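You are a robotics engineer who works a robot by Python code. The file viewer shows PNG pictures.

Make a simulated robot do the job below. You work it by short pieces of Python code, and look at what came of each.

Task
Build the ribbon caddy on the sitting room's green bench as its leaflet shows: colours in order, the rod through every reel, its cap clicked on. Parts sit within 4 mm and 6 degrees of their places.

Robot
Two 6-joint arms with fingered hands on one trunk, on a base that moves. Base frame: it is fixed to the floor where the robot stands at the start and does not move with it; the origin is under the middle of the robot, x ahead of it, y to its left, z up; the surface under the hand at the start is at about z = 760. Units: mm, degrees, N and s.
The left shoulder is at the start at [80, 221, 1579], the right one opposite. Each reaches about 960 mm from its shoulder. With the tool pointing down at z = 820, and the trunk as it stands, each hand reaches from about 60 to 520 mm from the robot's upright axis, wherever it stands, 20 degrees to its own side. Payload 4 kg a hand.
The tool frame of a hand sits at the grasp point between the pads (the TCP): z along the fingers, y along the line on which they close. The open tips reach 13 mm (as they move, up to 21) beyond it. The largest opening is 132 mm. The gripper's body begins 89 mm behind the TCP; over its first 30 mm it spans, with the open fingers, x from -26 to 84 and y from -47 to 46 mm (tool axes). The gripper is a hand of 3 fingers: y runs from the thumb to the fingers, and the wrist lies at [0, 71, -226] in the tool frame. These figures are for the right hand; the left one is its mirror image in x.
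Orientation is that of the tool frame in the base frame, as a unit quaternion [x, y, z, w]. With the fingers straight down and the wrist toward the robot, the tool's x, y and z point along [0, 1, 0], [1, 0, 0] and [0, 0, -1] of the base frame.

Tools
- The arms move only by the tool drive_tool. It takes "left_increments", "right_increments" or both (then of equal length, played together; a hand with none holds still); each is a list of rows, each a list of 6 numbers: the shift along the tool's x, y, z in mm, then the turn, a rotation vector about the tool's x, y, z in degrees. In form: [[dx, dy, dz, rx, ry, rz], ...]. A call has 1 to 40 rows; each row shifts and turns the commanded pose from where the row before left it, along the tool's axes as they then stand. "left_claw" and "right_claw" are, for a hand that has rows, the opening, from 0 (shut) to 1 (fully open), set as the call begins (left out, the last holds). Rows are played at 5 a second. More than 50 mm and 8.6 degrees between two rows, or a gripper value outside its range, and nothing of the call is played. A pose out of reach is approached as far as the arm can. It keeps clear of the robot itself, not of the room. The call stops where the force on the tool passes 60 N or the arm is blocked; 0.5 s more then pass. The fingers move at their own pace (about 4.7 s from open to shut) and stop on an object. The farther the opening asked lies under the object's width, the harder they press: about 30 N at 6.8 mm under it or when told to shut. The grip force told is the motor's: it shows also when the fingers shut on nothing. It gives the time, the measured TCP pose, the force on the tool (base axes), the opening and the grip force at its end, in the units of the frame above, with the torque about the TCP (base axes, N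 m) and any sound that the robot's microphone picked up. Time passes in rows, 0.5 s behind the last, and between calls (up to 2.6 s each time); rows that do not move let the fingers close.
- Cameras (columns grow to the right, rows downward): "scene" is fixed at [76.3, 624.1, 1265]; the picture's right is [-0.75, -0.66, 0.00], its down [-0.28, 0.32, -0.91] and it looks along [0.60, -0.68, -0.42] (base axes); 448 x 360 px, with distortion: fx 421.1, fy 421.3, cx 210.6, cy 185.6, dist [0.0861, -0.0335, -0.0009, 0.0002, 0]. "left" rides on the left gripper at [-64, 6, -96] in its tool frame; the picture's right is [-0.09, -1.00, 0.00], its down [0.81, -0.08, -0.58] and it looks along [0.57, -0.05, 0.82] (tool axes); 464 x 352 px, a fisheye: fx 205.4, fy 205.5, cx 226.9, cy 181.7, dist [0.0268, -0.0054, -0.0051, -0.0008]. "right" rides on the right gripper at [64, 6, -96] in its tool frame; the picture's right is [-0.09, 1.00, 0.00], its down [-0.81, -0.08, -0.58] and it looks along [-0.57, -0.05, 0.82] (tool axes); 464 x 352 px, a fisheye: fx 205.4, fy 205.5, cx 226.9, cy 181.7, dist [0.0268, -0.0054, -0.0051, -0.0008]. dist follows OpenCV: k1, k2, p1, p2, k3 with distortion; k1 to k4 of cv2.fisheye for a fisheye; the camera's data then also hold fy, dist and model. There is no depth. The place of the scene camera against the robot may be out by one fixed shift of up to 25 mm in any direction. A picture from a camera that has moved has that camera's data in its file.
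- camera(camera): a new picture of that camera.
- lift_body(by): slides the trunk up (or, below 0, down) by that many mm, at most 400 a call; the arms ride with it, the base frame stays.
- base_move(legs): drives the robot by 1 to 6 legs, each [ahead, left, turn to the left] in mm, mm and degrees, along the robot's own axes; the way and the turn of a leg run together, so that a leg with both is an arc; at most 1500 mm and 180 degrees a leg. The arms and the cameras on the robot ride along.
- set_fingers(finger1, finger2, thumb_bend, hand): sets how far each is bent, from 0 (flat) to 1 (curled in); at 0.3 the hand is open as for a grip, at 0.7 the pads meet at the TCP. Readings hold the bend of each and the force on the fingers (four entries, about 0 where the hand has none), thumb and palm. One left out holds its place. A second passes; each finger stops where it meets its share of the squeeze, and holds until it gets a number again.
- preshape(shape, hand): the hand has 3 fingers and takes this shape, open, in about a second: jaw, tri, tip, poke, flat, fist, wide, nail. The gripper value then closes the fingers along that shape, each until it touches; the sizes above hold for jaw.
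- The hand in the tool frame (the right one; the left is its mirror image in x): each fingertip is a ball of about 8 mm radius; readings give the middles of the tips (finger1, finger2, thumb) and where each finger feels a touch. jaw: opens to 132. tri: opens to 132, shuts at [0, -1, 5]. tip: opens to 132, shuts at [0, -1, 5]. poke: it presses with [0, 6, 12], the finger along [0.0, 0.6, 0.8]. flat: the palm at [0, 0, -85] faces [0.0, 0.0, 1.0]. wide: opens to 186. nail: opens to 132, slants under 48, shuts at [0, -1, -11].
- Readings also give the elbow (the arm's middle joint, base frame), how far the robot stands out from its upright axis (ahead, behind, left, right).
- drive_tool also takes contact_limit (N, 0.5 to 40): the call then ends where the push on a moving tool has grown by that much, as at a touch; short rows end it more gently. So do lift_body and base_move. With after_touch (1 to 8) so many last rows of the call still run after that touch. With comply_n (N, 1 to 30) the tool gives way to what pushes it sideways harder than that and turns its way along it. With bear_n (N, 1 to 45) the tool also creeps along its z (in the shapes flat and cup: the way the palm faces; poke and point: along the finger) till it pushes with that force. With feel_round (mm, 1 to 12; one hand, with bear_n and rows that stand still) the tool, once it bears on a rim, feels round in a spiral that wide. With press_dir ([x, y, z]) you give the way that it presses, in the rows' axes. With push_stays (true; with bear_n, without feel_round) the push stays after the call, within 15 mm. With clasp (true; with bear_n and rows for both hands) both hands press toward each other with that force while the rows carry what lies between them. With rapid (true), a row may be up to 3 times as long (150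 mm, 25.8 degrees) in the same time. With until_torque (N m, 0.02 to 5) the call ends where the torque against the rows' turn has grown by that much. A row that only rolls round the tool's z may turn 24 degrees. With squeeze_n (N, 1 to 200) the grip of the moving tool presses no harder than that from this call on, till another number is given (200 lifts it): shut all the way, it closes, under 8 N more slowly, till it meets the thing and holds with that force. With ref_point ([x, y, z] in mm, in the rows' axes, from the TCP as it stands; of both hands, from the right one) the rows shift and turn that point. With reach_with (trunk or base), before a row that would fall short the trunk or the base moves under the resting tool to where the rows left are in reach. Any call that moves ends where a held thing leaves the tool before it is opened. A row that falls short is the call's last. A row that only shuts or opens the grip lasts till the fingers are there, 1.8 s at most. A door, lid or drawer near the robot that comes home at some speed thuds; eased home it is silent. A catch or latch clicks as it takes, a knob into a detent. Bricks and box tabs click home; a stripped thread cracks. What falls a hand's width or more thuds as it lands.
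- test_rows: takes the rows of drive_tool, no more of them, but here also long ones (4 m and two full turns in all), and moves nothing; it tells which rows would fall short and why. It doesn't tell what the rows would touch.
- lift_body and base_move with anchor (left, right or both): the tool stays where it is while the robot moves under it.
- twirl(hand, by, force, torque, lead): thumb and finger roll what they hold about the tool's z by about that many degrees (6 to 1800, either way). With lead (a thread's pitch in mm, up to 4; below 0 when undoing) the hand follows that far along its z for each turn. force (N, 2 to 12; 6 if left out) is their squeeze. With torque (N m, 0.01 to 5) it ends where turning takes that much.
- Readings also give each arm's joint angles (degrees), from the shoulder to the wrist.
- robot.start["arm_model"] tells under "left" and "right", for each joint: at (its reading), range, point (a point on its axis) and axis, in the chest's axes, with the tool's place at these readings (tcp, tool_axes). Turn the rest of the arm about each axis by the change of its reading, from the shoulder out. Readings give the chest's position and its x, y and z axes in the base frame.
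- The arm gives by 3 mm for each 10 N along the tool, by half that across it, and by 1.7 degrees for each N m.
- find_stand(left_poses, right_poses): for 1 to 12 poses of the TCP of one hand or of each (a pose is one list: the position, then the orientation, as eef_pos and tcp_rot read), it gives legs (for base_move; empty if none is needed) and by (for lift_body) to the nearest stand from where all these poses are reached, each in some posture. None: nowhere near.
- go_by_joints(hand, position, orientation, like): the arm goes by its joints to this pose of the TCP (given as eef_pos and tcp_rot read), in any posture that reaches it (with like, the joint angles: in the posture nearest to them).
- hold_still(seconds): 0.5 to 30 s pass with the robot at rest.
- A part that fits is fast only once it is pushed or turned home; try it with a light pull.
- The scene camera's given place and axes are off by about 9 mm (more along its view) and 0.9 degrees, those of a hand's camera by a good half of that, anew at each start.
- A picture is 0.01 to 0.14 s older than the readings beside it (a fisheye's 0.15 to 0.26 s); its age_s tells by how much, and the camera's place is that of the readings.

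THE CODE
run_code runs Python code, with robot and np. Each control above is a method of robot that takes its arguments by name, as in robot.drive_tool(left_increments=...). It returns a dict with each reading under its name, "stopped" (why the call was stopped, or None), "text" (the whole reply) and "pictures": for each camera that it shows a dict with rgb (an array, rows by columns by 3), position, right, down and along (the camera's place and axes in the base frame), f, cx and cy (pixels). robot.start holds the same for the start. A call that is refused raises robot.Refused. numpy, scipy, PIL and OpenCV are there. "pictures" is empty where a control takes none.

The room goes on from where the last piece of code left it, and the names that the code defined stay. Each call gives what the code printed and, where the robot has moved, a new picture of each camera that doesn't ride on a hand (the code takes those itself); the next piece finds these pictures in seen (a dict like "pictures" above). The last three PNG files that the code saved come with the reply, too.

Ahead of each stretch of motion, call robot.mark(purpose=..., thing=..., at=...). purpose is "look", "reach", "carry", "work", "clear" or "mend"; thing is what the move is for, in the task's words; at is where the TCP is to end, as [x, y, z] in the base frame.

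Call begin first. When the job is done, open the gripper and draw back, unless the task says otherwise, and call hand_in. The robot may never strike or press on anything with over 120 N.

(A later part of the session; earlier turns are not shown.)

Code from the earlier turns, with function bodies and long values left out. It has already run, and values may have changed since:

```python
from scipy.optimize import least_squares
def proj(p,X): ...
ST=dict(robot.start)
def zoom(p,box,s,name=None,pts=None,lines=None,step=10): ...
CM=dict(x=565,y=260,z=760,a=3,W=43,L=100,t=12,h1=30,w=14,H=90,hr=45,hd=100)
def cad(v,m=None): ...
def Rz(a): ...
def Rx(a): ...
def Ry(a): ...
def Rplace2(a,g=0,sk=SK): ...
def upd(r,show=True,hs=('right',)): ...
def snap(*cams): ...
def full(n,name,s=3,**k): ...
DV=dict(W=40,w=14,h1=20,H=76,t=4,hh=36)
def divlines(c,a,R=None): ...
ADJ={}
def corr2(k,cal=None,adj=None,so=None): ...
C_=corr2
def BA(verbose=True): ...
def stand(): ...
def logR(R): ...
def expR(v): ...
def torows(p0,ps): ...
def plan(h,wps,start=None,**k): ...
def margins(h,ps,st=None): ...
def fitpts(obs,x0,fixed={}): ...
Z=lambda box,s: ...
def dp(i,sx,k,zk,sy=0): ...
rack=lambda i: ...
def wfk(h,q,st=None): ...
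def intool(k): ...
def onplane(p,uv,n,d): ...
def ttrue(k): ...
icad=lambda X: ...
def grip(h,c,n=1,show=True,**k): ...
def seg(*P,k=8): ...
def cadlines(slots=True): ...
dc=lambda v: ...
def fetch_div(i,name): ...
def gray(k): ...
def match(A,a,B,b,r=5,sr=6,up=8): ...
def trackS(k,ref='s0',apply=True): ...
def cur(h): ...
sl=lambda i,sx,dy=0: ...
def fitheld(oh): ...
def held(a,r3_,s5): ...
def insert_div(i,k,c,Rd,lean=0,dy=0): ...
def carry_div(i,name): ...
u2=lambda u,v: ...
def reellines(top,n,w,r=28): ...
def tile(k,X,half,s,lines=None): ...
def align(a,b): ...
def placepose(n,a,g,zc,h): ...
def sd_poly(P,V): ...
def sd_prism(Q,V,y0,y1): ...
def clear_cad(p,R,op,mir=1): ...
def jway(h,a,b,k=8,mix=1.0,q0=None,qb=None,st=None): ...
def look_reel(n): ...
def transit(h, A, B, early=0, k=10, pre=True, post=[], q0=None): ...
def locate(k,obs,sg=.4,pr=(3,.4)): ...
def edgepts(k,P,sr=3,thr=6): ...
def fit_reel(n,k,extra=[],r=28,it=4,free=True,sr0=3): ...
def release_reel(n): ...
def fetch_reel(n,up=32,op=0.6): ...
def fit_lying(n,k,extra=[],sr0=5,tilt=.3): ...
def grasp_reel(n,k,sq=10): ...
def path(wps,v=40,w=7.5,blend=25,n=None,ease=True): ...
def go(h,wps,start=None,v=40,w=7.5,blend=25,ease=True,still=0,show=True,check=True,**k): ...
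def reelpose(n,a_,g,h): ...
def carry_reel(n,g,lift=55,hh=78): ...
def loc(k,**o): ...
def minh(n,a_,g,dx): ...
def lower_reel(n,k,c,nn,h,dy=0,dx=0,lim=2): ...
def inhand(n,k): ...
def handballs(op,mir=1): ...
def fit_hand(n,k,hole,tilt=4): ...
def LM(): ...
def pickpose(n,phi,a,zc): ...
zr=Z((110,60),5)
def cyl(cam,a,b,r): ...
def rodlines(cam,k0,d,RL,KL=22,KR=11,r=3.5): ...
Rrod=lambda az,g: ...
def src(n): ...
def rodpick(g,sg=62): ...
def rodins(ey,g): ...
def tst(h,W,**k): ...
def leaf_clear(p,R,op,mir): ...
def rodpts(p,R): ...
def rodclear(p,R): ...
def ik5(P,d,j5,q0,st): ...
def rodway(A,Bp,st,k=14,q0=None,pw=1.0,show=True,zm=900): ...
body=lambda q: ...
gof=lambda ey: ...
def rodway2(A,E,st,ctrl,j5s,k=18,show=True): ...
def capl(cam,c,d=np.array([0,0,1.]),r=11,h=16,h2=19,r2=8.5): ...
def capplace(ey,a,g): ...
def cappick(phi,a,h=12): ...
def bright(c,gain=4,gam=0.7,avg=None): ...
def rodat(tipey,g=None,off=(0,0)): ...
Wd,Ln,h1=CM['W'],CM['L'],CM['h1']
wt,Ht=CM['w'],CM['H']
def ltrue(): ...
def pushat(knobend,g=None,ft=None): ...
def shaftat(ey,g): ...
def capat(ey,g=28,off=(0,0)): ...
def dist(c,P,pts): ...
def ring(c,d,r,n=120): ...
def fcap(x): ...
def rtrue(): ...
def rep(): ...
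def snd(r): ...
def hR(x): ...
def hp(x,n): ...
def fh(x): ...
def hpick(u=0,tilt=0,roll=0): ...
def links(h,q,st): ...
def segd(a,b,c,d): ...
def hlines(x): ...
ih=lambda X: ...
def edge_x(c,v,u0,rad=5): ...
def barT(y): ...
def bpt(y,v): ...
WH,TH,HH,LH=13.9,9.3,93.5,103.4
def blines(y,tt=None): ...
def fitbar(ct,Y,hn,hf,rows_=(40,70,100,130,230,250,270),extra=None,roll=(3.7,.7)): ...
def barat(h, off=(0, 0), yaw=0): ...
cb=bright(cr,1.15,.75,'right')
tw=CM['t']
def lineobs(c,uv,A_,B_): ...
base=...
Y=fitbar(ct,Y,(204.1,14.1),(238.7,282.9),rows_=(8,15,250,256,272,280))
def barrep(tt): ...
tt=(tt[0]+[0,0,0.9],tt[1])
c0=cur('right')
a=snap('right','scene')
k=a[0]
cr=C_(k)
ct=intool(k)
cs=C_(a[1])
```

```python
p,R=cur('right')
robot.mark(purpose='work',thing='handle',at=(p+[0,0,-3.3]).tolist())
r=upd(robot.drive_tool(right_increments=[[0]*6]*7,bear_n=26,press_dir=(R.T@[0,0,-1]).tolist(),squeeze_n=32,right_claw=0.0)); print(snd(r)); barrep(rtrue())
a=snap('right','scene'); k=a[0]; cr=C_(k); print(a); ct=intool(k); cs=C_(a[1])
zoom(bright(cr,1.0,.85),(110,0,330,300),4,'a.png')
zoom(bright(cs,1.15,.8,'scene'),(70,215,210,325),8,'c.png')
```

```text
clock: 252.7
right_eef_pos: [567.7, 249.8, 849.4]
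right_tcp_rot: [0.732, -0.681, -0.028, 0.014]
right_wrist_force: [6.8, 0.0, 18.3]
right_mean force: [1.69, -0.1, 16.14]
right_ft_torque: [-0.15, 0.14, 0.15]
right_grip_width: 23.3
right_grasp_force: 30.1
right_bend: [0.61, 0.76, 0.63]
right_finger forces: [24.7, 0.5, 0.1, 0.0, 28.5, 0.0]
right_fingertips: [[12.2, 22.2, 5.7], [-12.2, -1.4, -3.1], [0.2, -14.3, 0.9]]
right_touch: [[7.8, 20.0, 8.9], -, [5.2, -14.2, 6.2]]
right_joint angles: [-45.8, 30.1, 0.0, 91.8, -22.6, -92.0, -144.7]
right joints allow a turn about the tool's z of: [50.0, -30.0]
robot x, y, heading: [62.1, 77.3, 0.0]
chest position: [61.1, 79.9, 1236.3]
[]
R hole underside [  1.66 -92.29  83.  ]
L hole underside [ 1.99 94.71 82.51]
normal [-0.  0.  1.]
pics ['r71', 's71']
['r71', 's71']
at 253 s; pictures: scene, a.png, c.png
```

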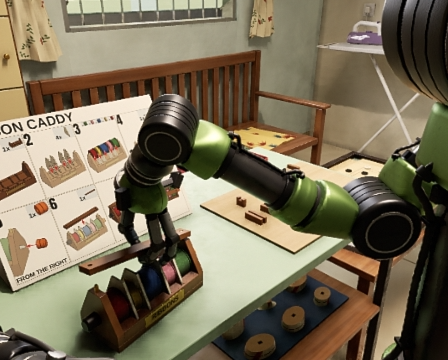

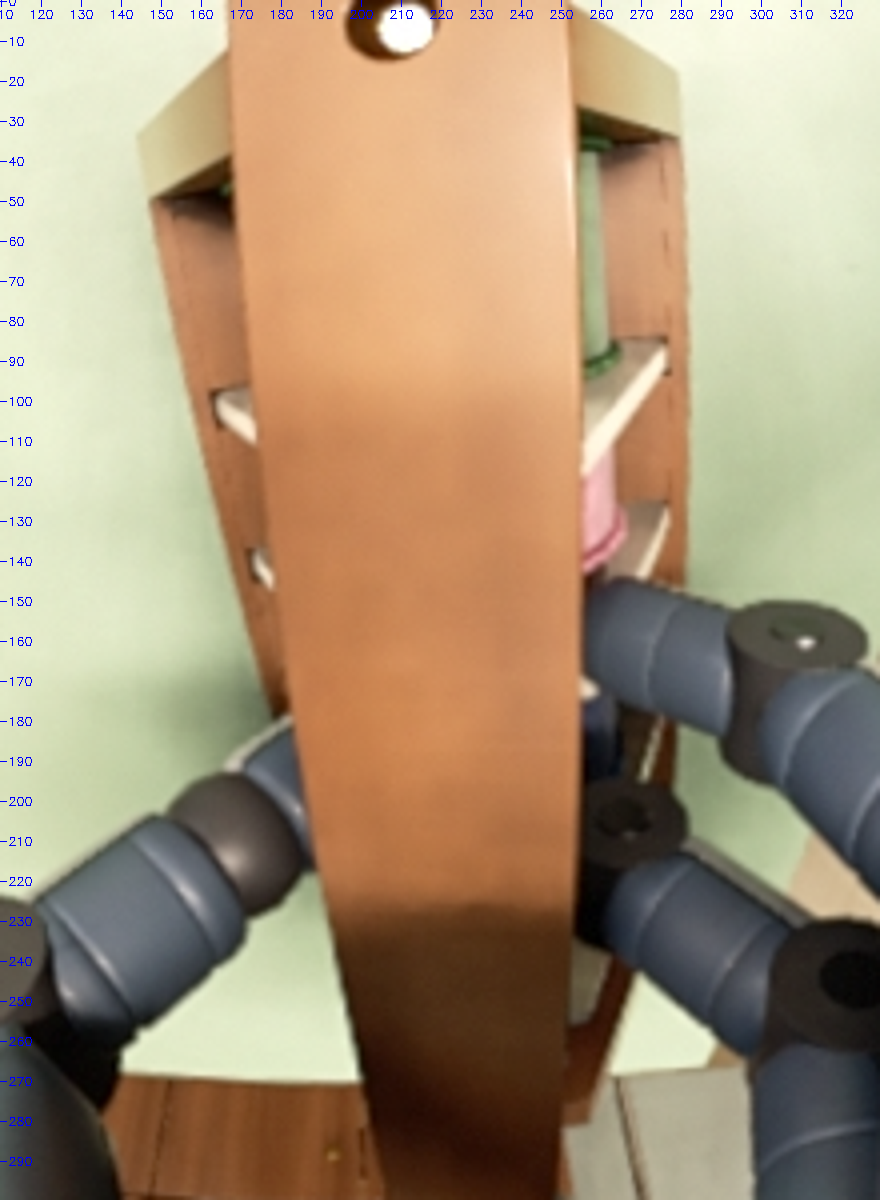

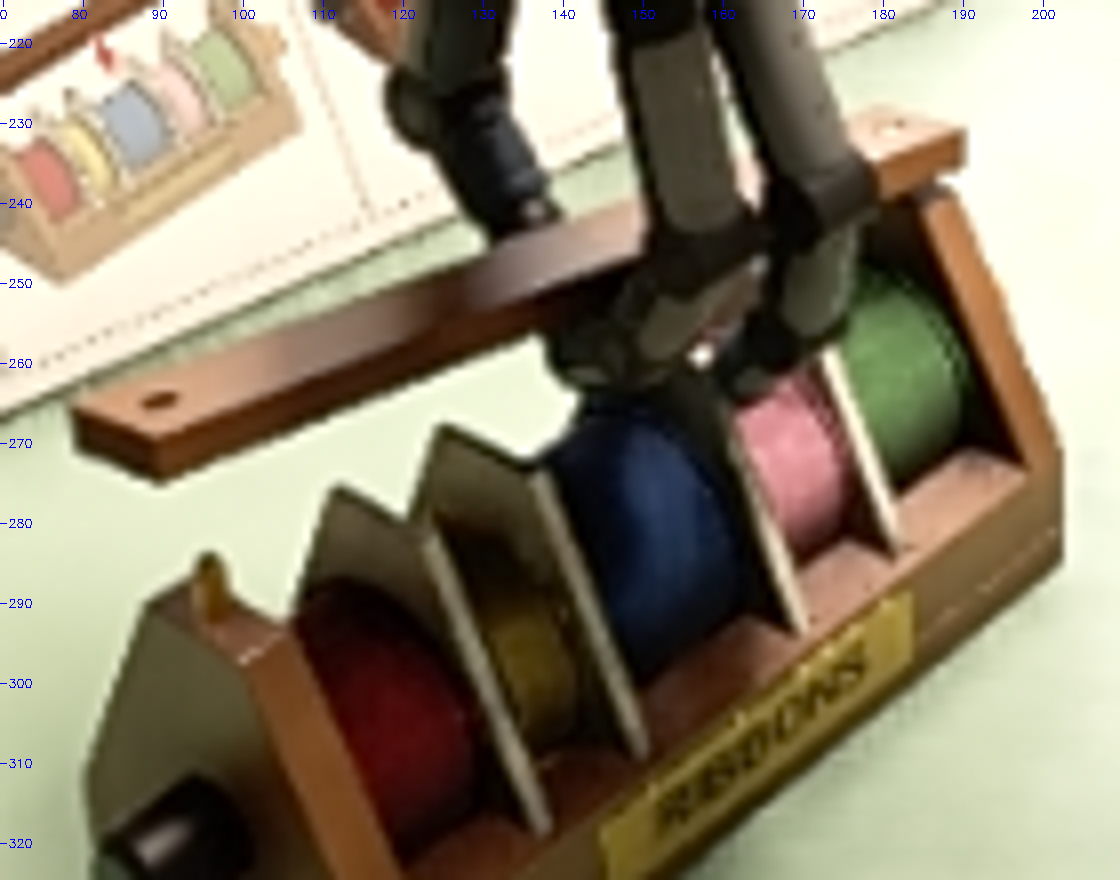

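```python
p,R=cur('right')
robot.mark(purpose='mend',thing='handle',at=(p+dc([0,8,-8])).tolist())
def fin(): print(ST['right_bend'],ST['right_fingertips'],ST['right_finger forces'],'F',ST['right_wrist_force'],'TCP',icad(rtrue()[0]))
r=upd(robot.set_fingers(hand='right',finger1=0.60),False); fin(); print(snd(r))
a=snap('right','scene'); k=a[0]; cr=C_(k); print(a); ct=intool(k); cs=C_(a[1])
zoom(bright(cr,1.0,.85),(110,0,330,330),4,'a.png')
zoom(bright(cs,1.15,.8,'scene'),(70,215,210,325),8,'c.png')
```

```text
[0.59, 0.73, 0.85] [[12.2, 26.4, 6.1], [-12.5, 2.8, -1.0], [0.9, -1.9, -2.6]] [6.8, 0.0, 0.1, 0.0, 17.1, 0.1] F [5.9, -0.4, 7.9] TCP [  0.89 -13.9   83.58]
[]
pics ['r72', 's72']
['r72', 's72']
at 254 s; pictures: scene, a.png, c.png
```

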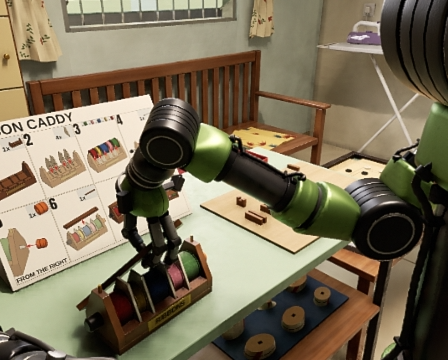

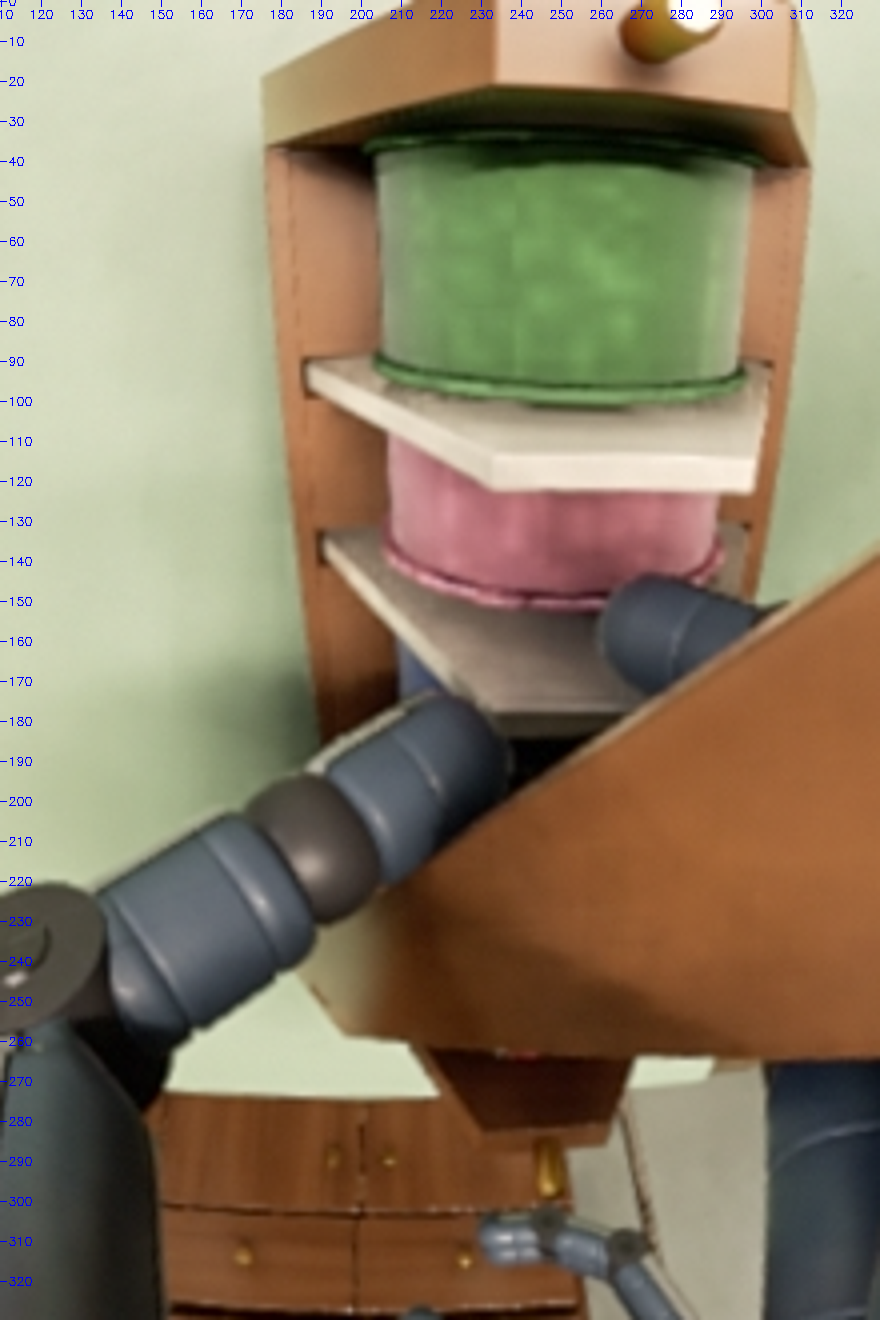

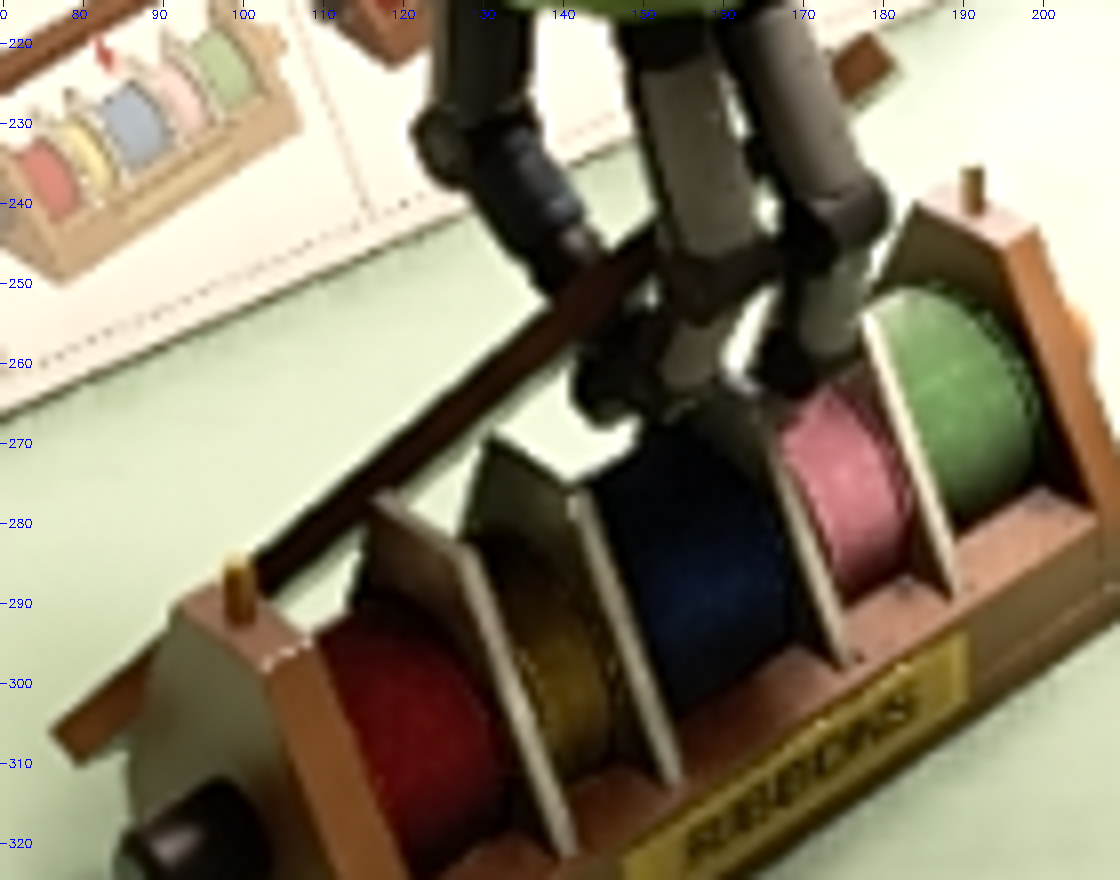

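```python
a=snap('right','scene','left'); k=a[0]; cr=C_(k); print(a); ct=intool(k); cs=C_(a[1]); cl=C_(a[2])
full(k,'a.png',2); zoom(bright(cl,1.6,.8),(130,230,290,335),6,'b.png')
zoom(bright(cs,1.15,.8,'scene'),(55,195,225,360),6,'c.png',lines=cadlines())
```

```text
pics ['r73', 's73', 'l73']
['r73', 's73', 'l73']
at 254 s; pictures: a.png, b.png, c.png
```

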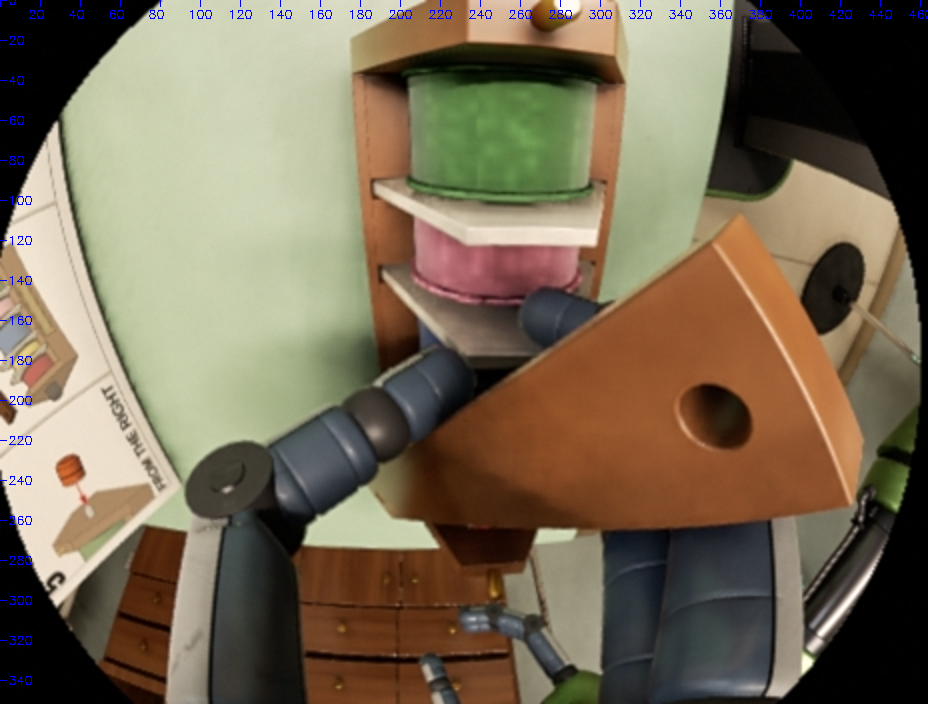

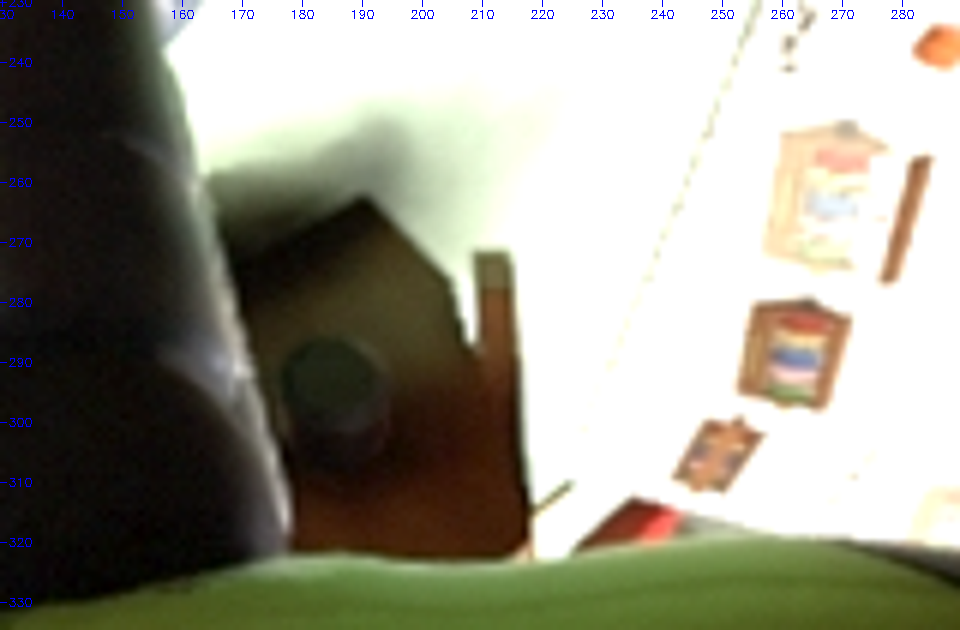

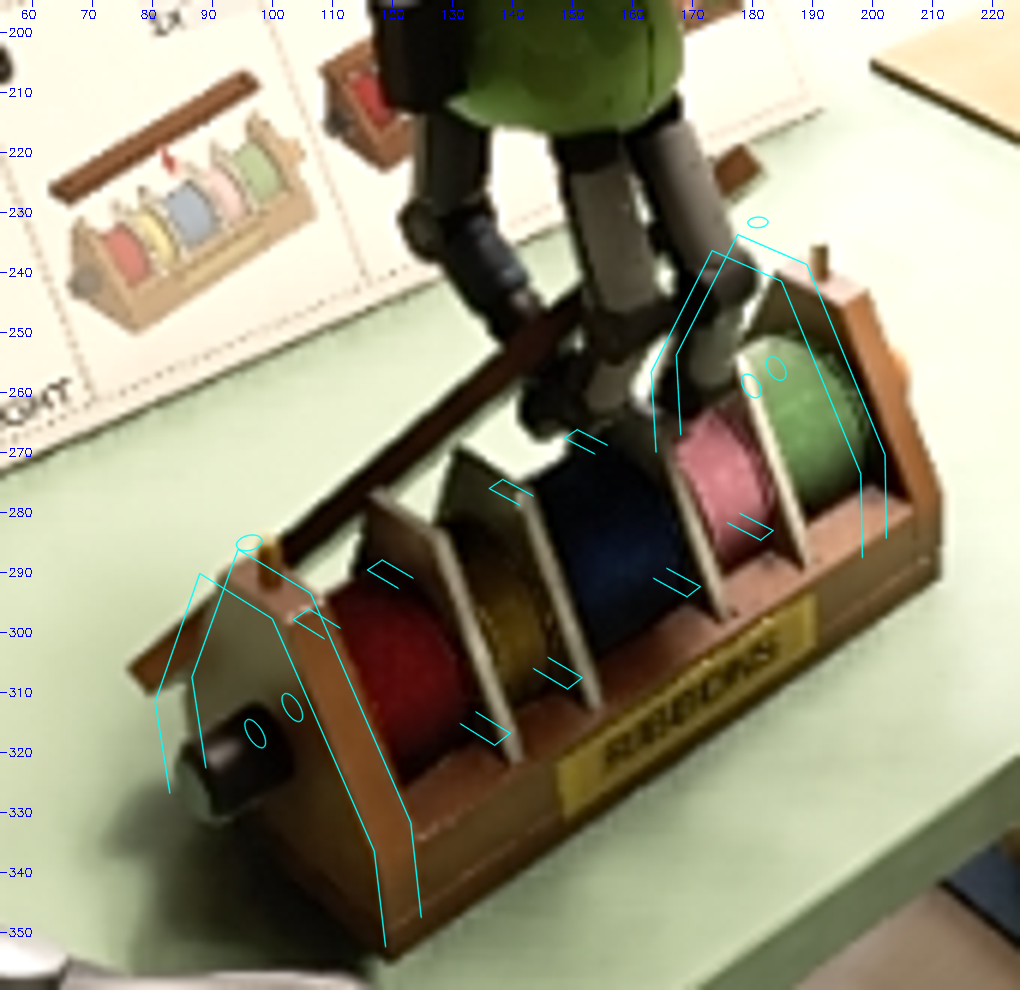

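```python
ADJ['r73']=ADJ['r69'].copy(); cr=C_('r73'); cs=C_('s73'); cl=C_('l73'); hd=CM['hd']
CO=[(cs,(99.2,284.3),[0,93.5,hd]),(cs,(191.1,235.8),[0,-93.5,hd]),(cs,(91,290.5),[wt,Ln,Ht]),(cs,(102.7,298.3),[-wt,Ln,Ht]),(cs,(108.8,294.5),[-wt,Ln-tw,Ht]),(cs,(194.8,245.8),[-wt,-Ln+tw,Ht]),(cs,(199.2,242.8),[-wt,-Ln,Ht]),(cs,(184,240.2),[wt,-Ln+tw,Ht]),(cs,(211.8,276),[-Wd,-Ln,h1]),(cs,(211.3,291),[-Wd,-Ln,0]),(cs,(119.5,354.3),[-Wd,Ln,0]),
(cr,(175,20),[Wd,-Ln,h1]),(cr,(176,37),[Wd,-Ln+tw,h1]),(cr,(312.3,41),[-Wd,-Ln+tw,h1]),(cr,(233.5,21),[wt,-Ln+tw,Ht]),(cr,(307.5,27.5),[-wt,-Ln+tw,Ht]),(cr,(230.3,282.3),[wt,Ln-tw,Ht]),(cr,(261.5,280.5),[-wt,Ln-tw,Ht]),(cr,(247.3,298),[0,93.5,hd]),
(cl,(190.5,262.3),[Wd,Ln,0]),(cl,(204.5,276.3),[Wd,Ln,h1])]
P6=lambda x,v:x[:3]+Rz(x[3])@Ry(x[4])@Rx(x[5])@np.array(v,float)
def sh(c,x): return x[6:9] if c is cr else x[9:12] if c is cl else 0
s=least_squares(lambda x:np.r_[np.concatenate([np.ravel(proj(c,P6(x,v)+sh(c,x)))-uv for c,uv,v in CO])/.4,x[6:]/2],np.r_[555,263,761,0,0,0,np.zeros(6)],loss='soft_l1'); CX=s.x; print(CX.round(2),s.fun.round(1))
BO=[(cr,(357,208),[-HH,0,0]),(cr,(358.5,122.5),[-LH,-WH,0]),(cr,(425,252),[-LH,WH,0]),(cr,(369.5,107),[-LH,-WH,-TH]),(cr,(196,258.5),[LH,WH,0]),
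(cs,(75.8,306),[LH,WH,0]),(cs,(79.5,310.3),[LH,WH,-TH]),(cs,(178.5,218.3),[-LH,WH,0]),(cs,(182,223),[-LH,WH,-TH]),
(cl,(215.3,277.5),[LH,WH,0]),(cl,(209.7,277.8),[LH,WH,-TH]),(cl,(215,271.5),[LH,-WH,0]),(cl,(208.3,271.7),[LH,-WH,-TH])]
s=least_squares(lambda x:np.concatenate([(np.ravel(proj(c,P6(x,v)+sh(c,CX)))-uv)/(2 if c is cr and v[0]<0 else .5) for c,uv,v in BO]),[585,280,865,70,20,45],loss='soft_l1'); BX=s.x; print(BX.round(2),s.fun.round(1))
for u in (-LH,0,LH): print(u,P6(BX,[u,0,-TH/2]))
Rb=Rz(BX[3])@Ry(BX[4])@Rx(BX[5]); print(Rb)
tt=ttrue('r73'); tt=(tt[0]-CX[6:9],tt[1]); T=np.array(ST['right_fingertips'])@tt[1].T+tt[0]; print(T,[(Rb.T@(t-BX[:3])).round(1) for t in T])
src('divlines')
```

```text
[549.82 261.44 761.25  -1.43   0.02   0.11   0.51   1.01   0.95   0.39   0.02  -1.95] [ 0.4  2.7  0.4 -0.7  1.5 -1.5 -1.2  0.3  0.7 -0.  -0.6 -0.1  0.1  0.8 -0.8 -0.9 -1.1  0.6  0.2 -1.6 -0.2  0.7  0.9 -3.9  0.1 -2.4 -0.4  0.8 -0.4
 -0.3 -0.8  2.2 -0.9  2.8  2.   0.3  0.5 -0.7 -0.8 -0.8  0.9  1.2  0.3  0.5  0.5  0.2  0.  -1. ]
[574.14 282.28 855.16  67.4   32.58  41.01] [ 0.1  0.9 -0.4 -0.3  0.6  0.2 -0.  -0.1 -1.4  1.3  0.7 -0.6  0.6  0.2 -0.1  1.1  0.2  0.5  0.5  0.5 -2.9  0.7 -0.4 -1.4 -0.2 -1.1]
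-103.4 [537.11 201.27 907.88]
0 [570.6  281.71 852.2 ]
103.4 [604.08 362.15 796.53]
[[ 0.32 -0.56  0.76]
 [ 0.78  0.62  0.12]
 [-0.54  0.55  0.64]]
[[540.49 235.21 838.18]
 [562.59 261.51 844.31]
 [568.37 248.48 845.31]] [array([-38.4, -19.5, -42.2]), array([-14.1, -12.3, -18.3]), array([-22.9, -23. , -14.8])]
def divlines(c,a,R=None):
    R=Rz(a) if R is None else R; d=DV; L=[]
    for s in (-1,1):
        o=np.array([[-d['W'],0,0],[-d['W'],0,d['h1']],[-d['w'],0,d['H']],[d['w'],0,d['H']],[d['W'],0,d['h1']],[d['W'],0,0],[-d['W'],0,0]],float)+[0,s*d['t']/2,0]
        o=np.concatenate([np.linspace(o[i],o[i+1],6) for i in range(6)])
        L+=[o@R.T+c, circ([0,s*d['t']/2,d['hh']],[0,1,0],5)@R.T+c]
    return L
at 254 s; pictures: none, as the robot has not moved
```

```python
CM['x'],CM['y'],CM['a']=CX[0],CX[1],CX[3]
r=upd(robot.set_fingers(hand='right',finger1=0.59,finger2=0.725,thumb_bend=0.715),False); fin(); print(snd(r))
def look3(box=(55,195,225,360)):
    global a,k,cr,cs,cl,ct
    a=snap('right','scene','left'); k=a[0]; ADJ[k]=ADJ['r69'].copy(); cr=C_(k); print(a); ct=intool(k); cs=C_(a[1]); cl=C_(a[2])
    full(k,'a.png',2); zoom(bright(cl,1.3,.8),(130,220,290,335),6,'b.png'); zoom(bright(cs,1.1,.85),box,6,'c.png')
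look3()
```

```text
[0.58, 0.72, 0.63] [[11.8, 26.8, 5.3], [-11.7, 5.5, 3.8], [-0.2, -21.7, 4.9]] [3.7, 0.1, 0.0, 0.1, 6.1, 0.0] F [3.0, 1.1, 4.4] TCP [16.49 -9.18 83.45]
[]
pics ['r74', 's74', 'l74']
['r74', 's74', 'l74']
at 256 s; pictures: scene, a.png, b.png, c.png
```

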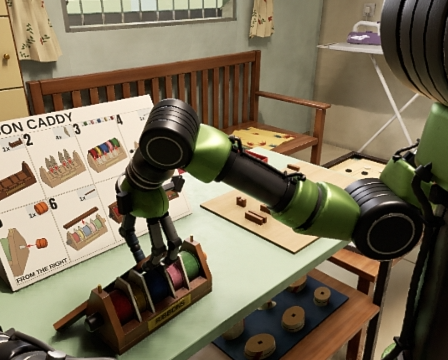

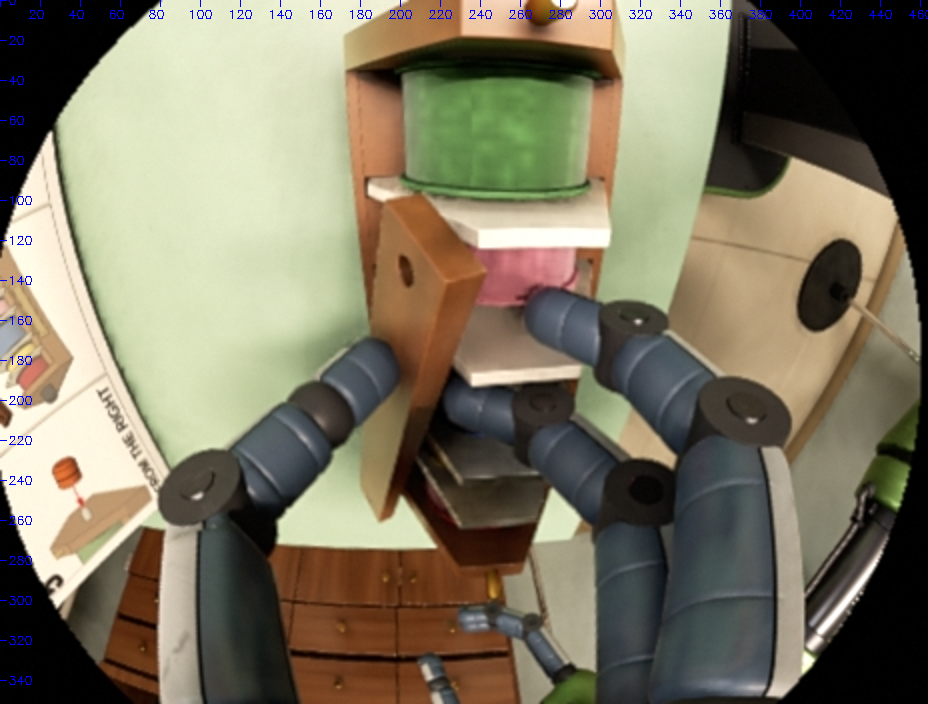

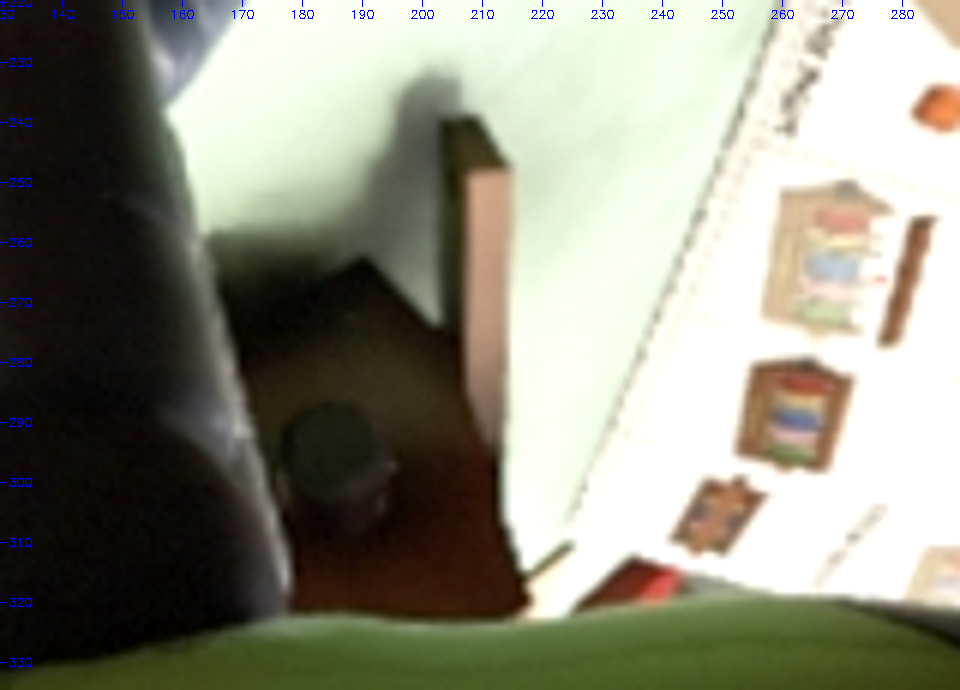

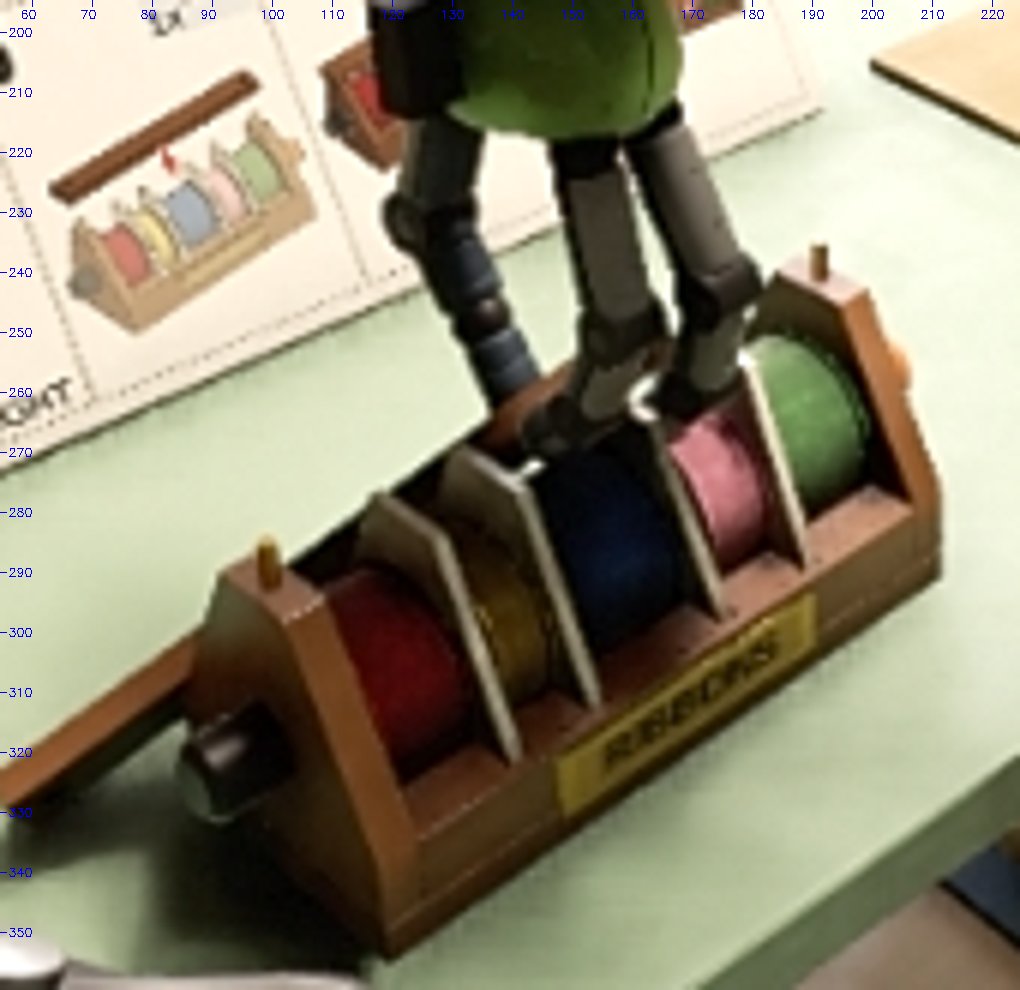

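```python
a=snap('right','scene','left'); k=a[0]; ADJ[k]=ADJ['r69'].copy(); cr=C_(k); ct=intool(k); cs=C_(a[1]); cl=C_(a[2])
zoom(bright(cr,1.2,.8),(160,85,300,275),6,'a.png'); zoom(bright(cs,1.2,.8),(40,240,180,350),7,'c.png')
BO=[(cr,(202.7,135.3),[-HH,0,0]),(cr,(191.3,100.5),[-LH,-WH,0]),(cr,(222.5,140),[-LH,WH,0]),(cr,(210.5,96.7),[-LH,-WH,-TH]),(cr,(244,135.5),[-LH,WH,-TH]),(cr,(190,261),[LH,WH,0]),(cr,(179.7,241.5),[LH,-WH,0]),
(cl,(214.7,247.5),[LH,WH,0]),(cl,(207.3,248),[LH,WH,-TH]),(cl,(209.5,238.7),[LH,-WH,0]),(cl,(202.7,239.5),[LH,-WH,-TH])]
s=least_squares(lambda x:np.concatenate([(np.ravel(proj(c,P6(x,v)+sh(c,CX)))-uv)/.5 for c,uv,v in BO]),[590,320,810,75,20,55],loss='soft_l1'); BX=s.x; print(BX.round(2),s.fun.round(1))
for u in (-LH,0,LH): print(u,P6(BX,[u,0,-TH/2]),icad(P6(BX,[u,0,-TH/2])))
print('lowest',P6(BX,[LH,-WH,-TH]))
Rb=Rz(BX[3])@Ry(BX[4])@Rx(BX[5]); print(Rb)
tt=ttrue(k); tt=(tt[0]-CX[6:9],tt[1]); T=np.array(ST['right_fingertips'])@tt[1].T+tt[0]; print([icad(t).round(1) for t in T],[(Rb.T@(t-BX[:3])).round(1) for t in T]); print(ST['right_touch'],DV); print(tt[1].T@Rb)
```

```text
pics ['r75', 's75', 'l75']
[595.58 305.98 812.4   76.47  20.16  58.29] [-0.1  0.2  0.9 -2.4  1.3  1.9 -0.9 -1.  -1.5  0.   0.  -0.3  0.7  0.8  0.3 -0.1  0.4  0.4 -0.2 -0.7 -0.1 -1.1]
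-103.4 [568.83 211.71 845.74] [ 20.25 -49.24  84.97]
0 [591.54 306.08 810.1 ] [40.59 45.67 49.34]
103.4 [614.24 400.46 774.47] [ 60.93 140.58  13.71]
lowest [616.35 394.89 761.08]
[[ 0.22 -0.44  0.87]
 [ 0.91  0.41 -0.02]
 [-0.34  0.8   0.49]]
[array([ -9.4, -25.1,  78.5]), array([ 9.6,  0.3, 79.2]), array([37.6, -8.5, 76. ])] [array([-84.9,  17.8, -33.6]), array([-58. ,  19.8, -16.8]), array([-59.5,   1.2,   6. ])]
[[16.0, 26.5, 13.5], None, [-1.6, -16.6, 9.3]] {'W': 39.3, 'w': 14.2, 'h1': 19.4, 'H': 76.2, 't': 4, 'hh': 32.4}
[[-0.89 -0.46  0.07]
 [-0.31  0.46 -0.83]
 [ 0.35 -0.76 -0.55]]
at 256 s; pictures: a.png, c.png
```

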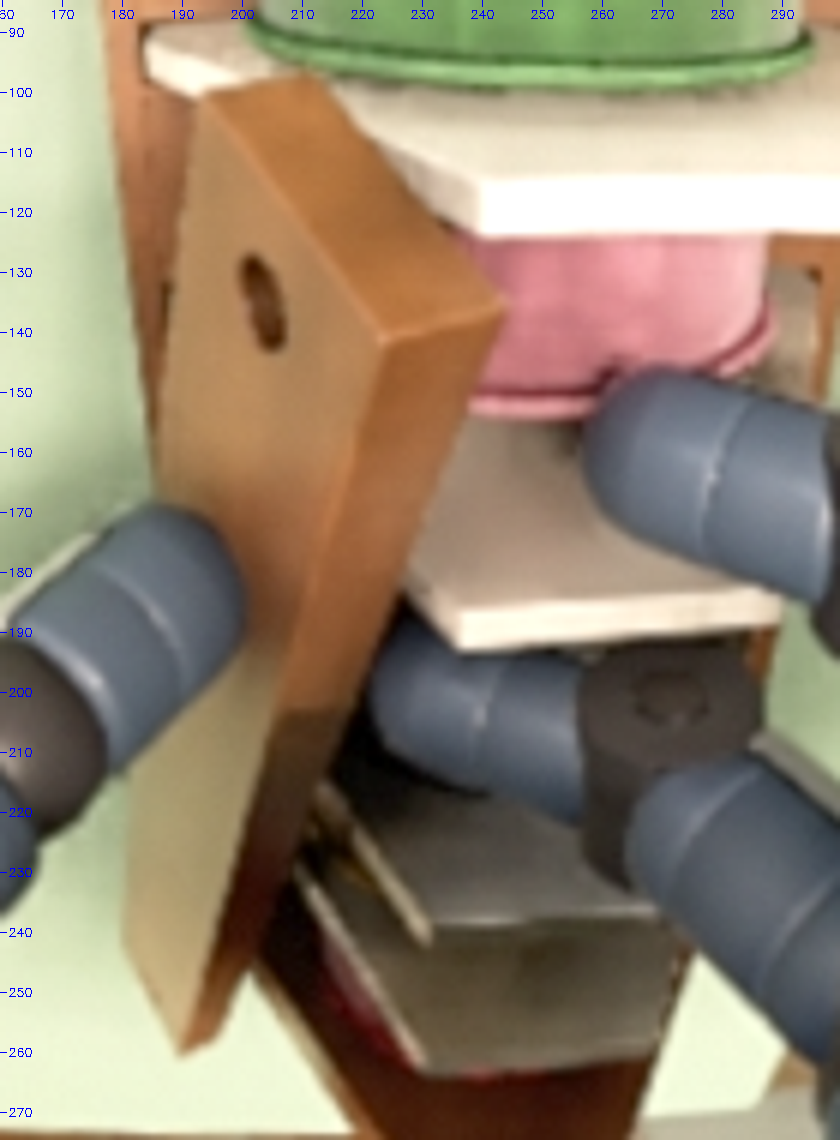

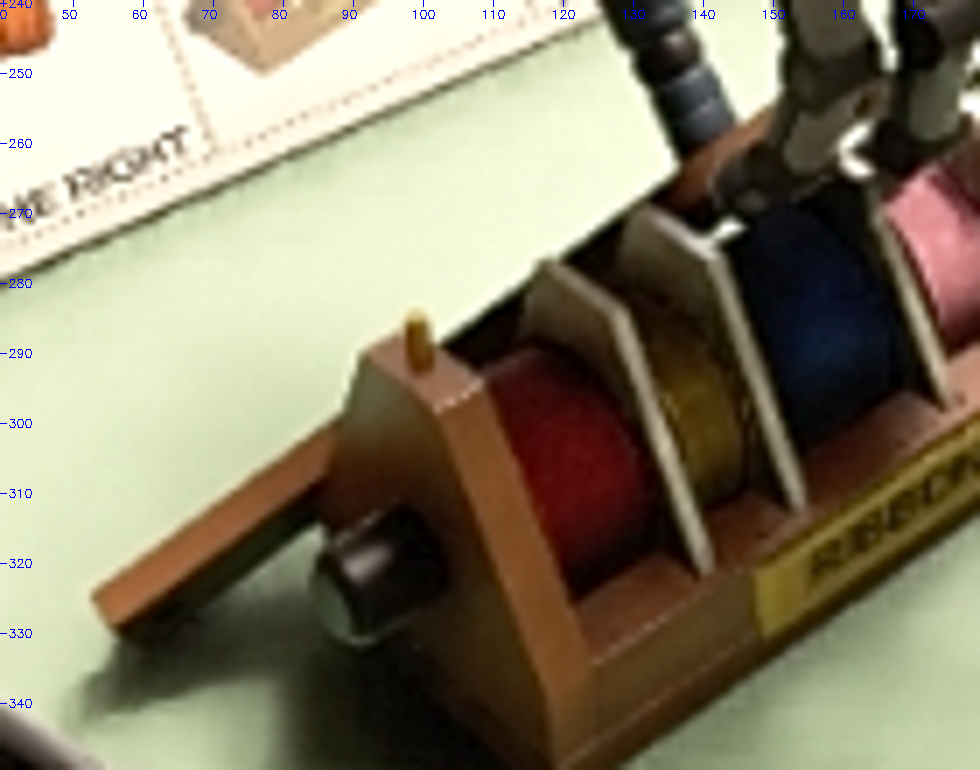

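```python
p,R=cur('right'); d=R.T@dc([-1.2,-2.5,3.6])
robot.mark(purpose='mend',thing='handle',at=[668,250,785])
r=upd(robot.drive_tool(right_increments=[list(d/2)+[0,0,0]]*2,squeeze_n=6),False); fin(); print(snd(r),ST['right_touch'])
look3((40,195,225,360))
```

```text
[0.58, 0.72, 0.64] [[11.8, 26.8, 5.3], [-11.7, 5.5, 3.8], [0.3, -20.2, 4.1]] [0.0, 0.0, 0.0, 0.0, 4.5, 0.1] F [3.9, 1.1, 0.9] TCP [ 16.19 -12.44  83.18]
[] [None, None, [-1.0, -14.4, 8.3]]
pics ['r76', 's76', 'l76']
['r76', 's76', 'l76']
at 257 s; pictures: scene, a.png, b.png, c.png
```

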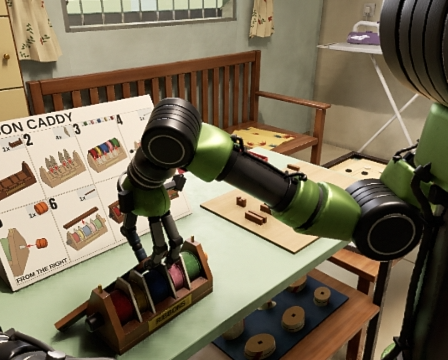

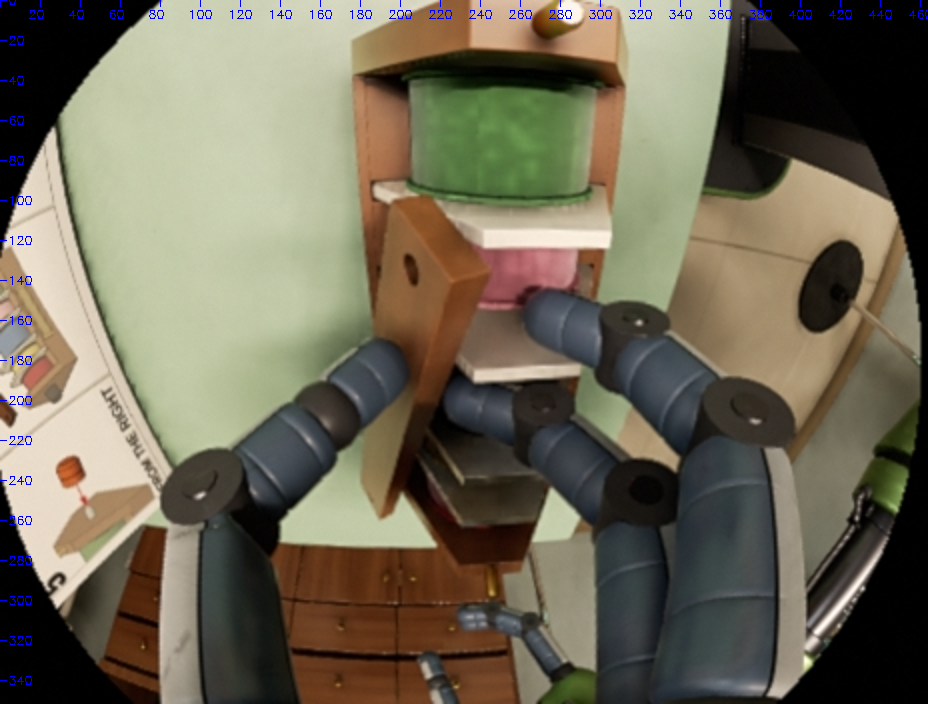

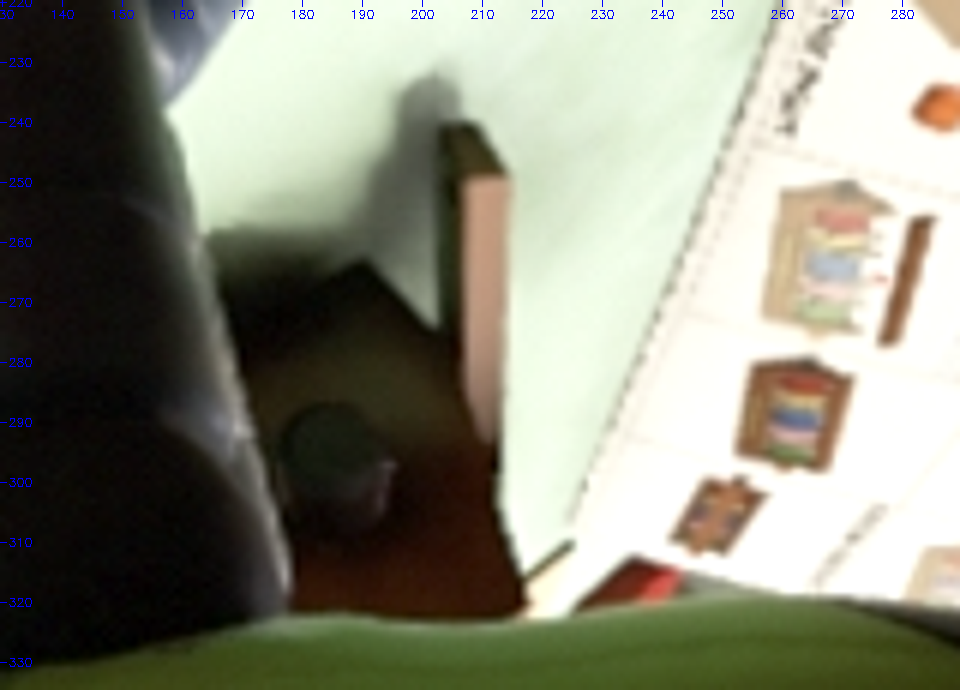

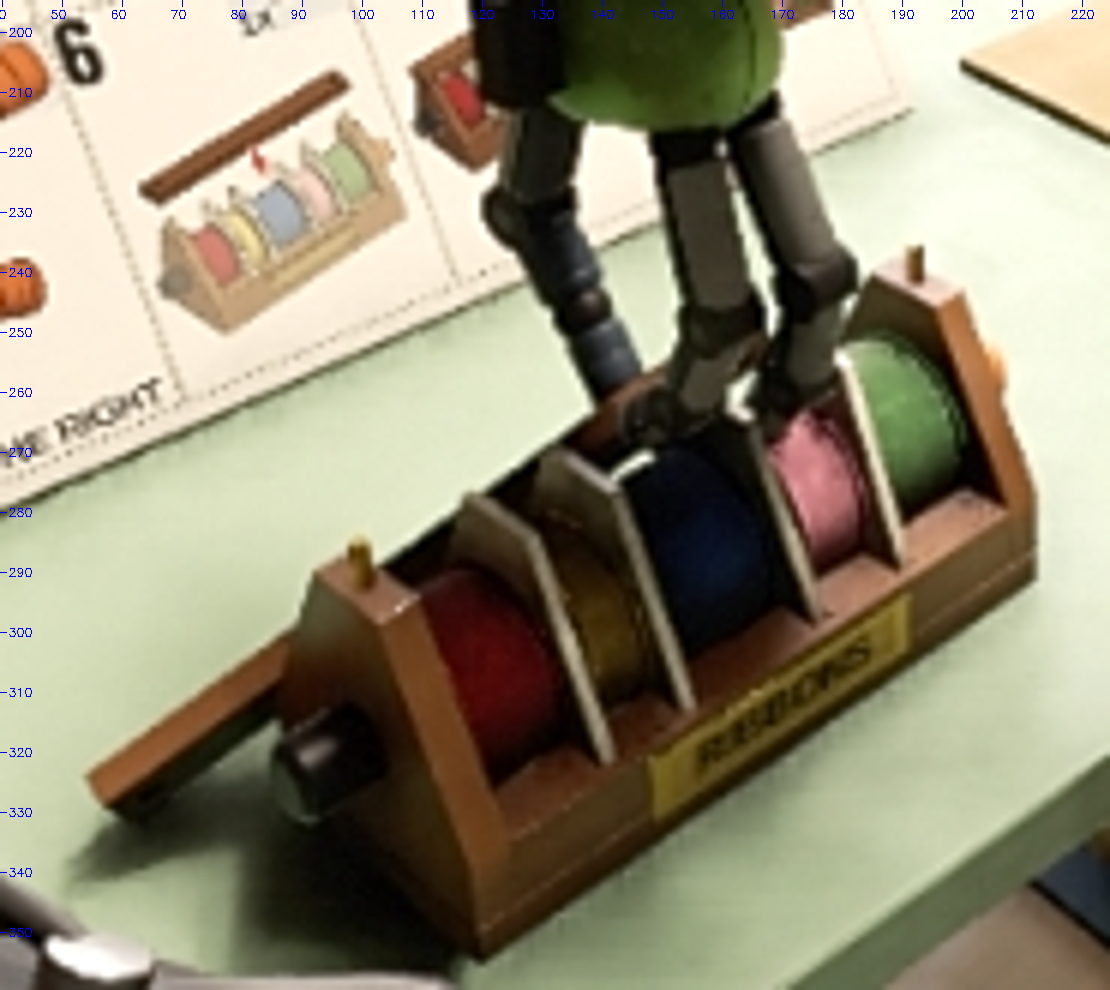

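```python
p,R=cur('right'); d=R.T@dc([-0.8,-0.8,2.8])
r=upd(robot.drive_tool(right_increments=[list(d/2)+[0,0,0]]*2,squeeze_n=4),False); fin(); print(snd(r),ST['right_touch'])
if ST['right_finger forces'][4]>0.8 and not r['stopped']:
    r=upd(robot.set_fingers(hand='right',finger1=0.70),False); fin(); print(snd(r),ST['right_touch'])
look3((40,195,225,360)); zoom(bright(cr,1.2,.8),(160,85,300,275),6,'a.png')
```

```text
[0.59, 0.72, 0.64] [[11.3, 25.8, 5.0], [-11.7, 5.5, 3.8], [0.3, -20.2, 4.1]] [0.0, 0.1, 0.0, 0.0, 3.6, 0.0] F [4.4, 0.2, 1.2] TCP [ 14.46 -14.27  88.01]
[] [None, None, [-0.7, -14.1, 8.3]]
[0.62, 0.72, 0.64] [[12.2, 20.3, 6.8], [-11.7, 5.5, 3.8], [0.3, -20.2, 4.1]] [0.0, 0.0, 0.1, 0.0, 3.7, 0.0] F [4.3, 0.5, 1.1] TCP [ 14.35 -14.24  88.  ]
[] [None, None, [-0.8, -14.2, 8.0]]
pics ['r77', 's77', 'l77']
['r77', 's77', 'l77']
at 259 s; pictures: scene, b.png, c.png, a.png
```

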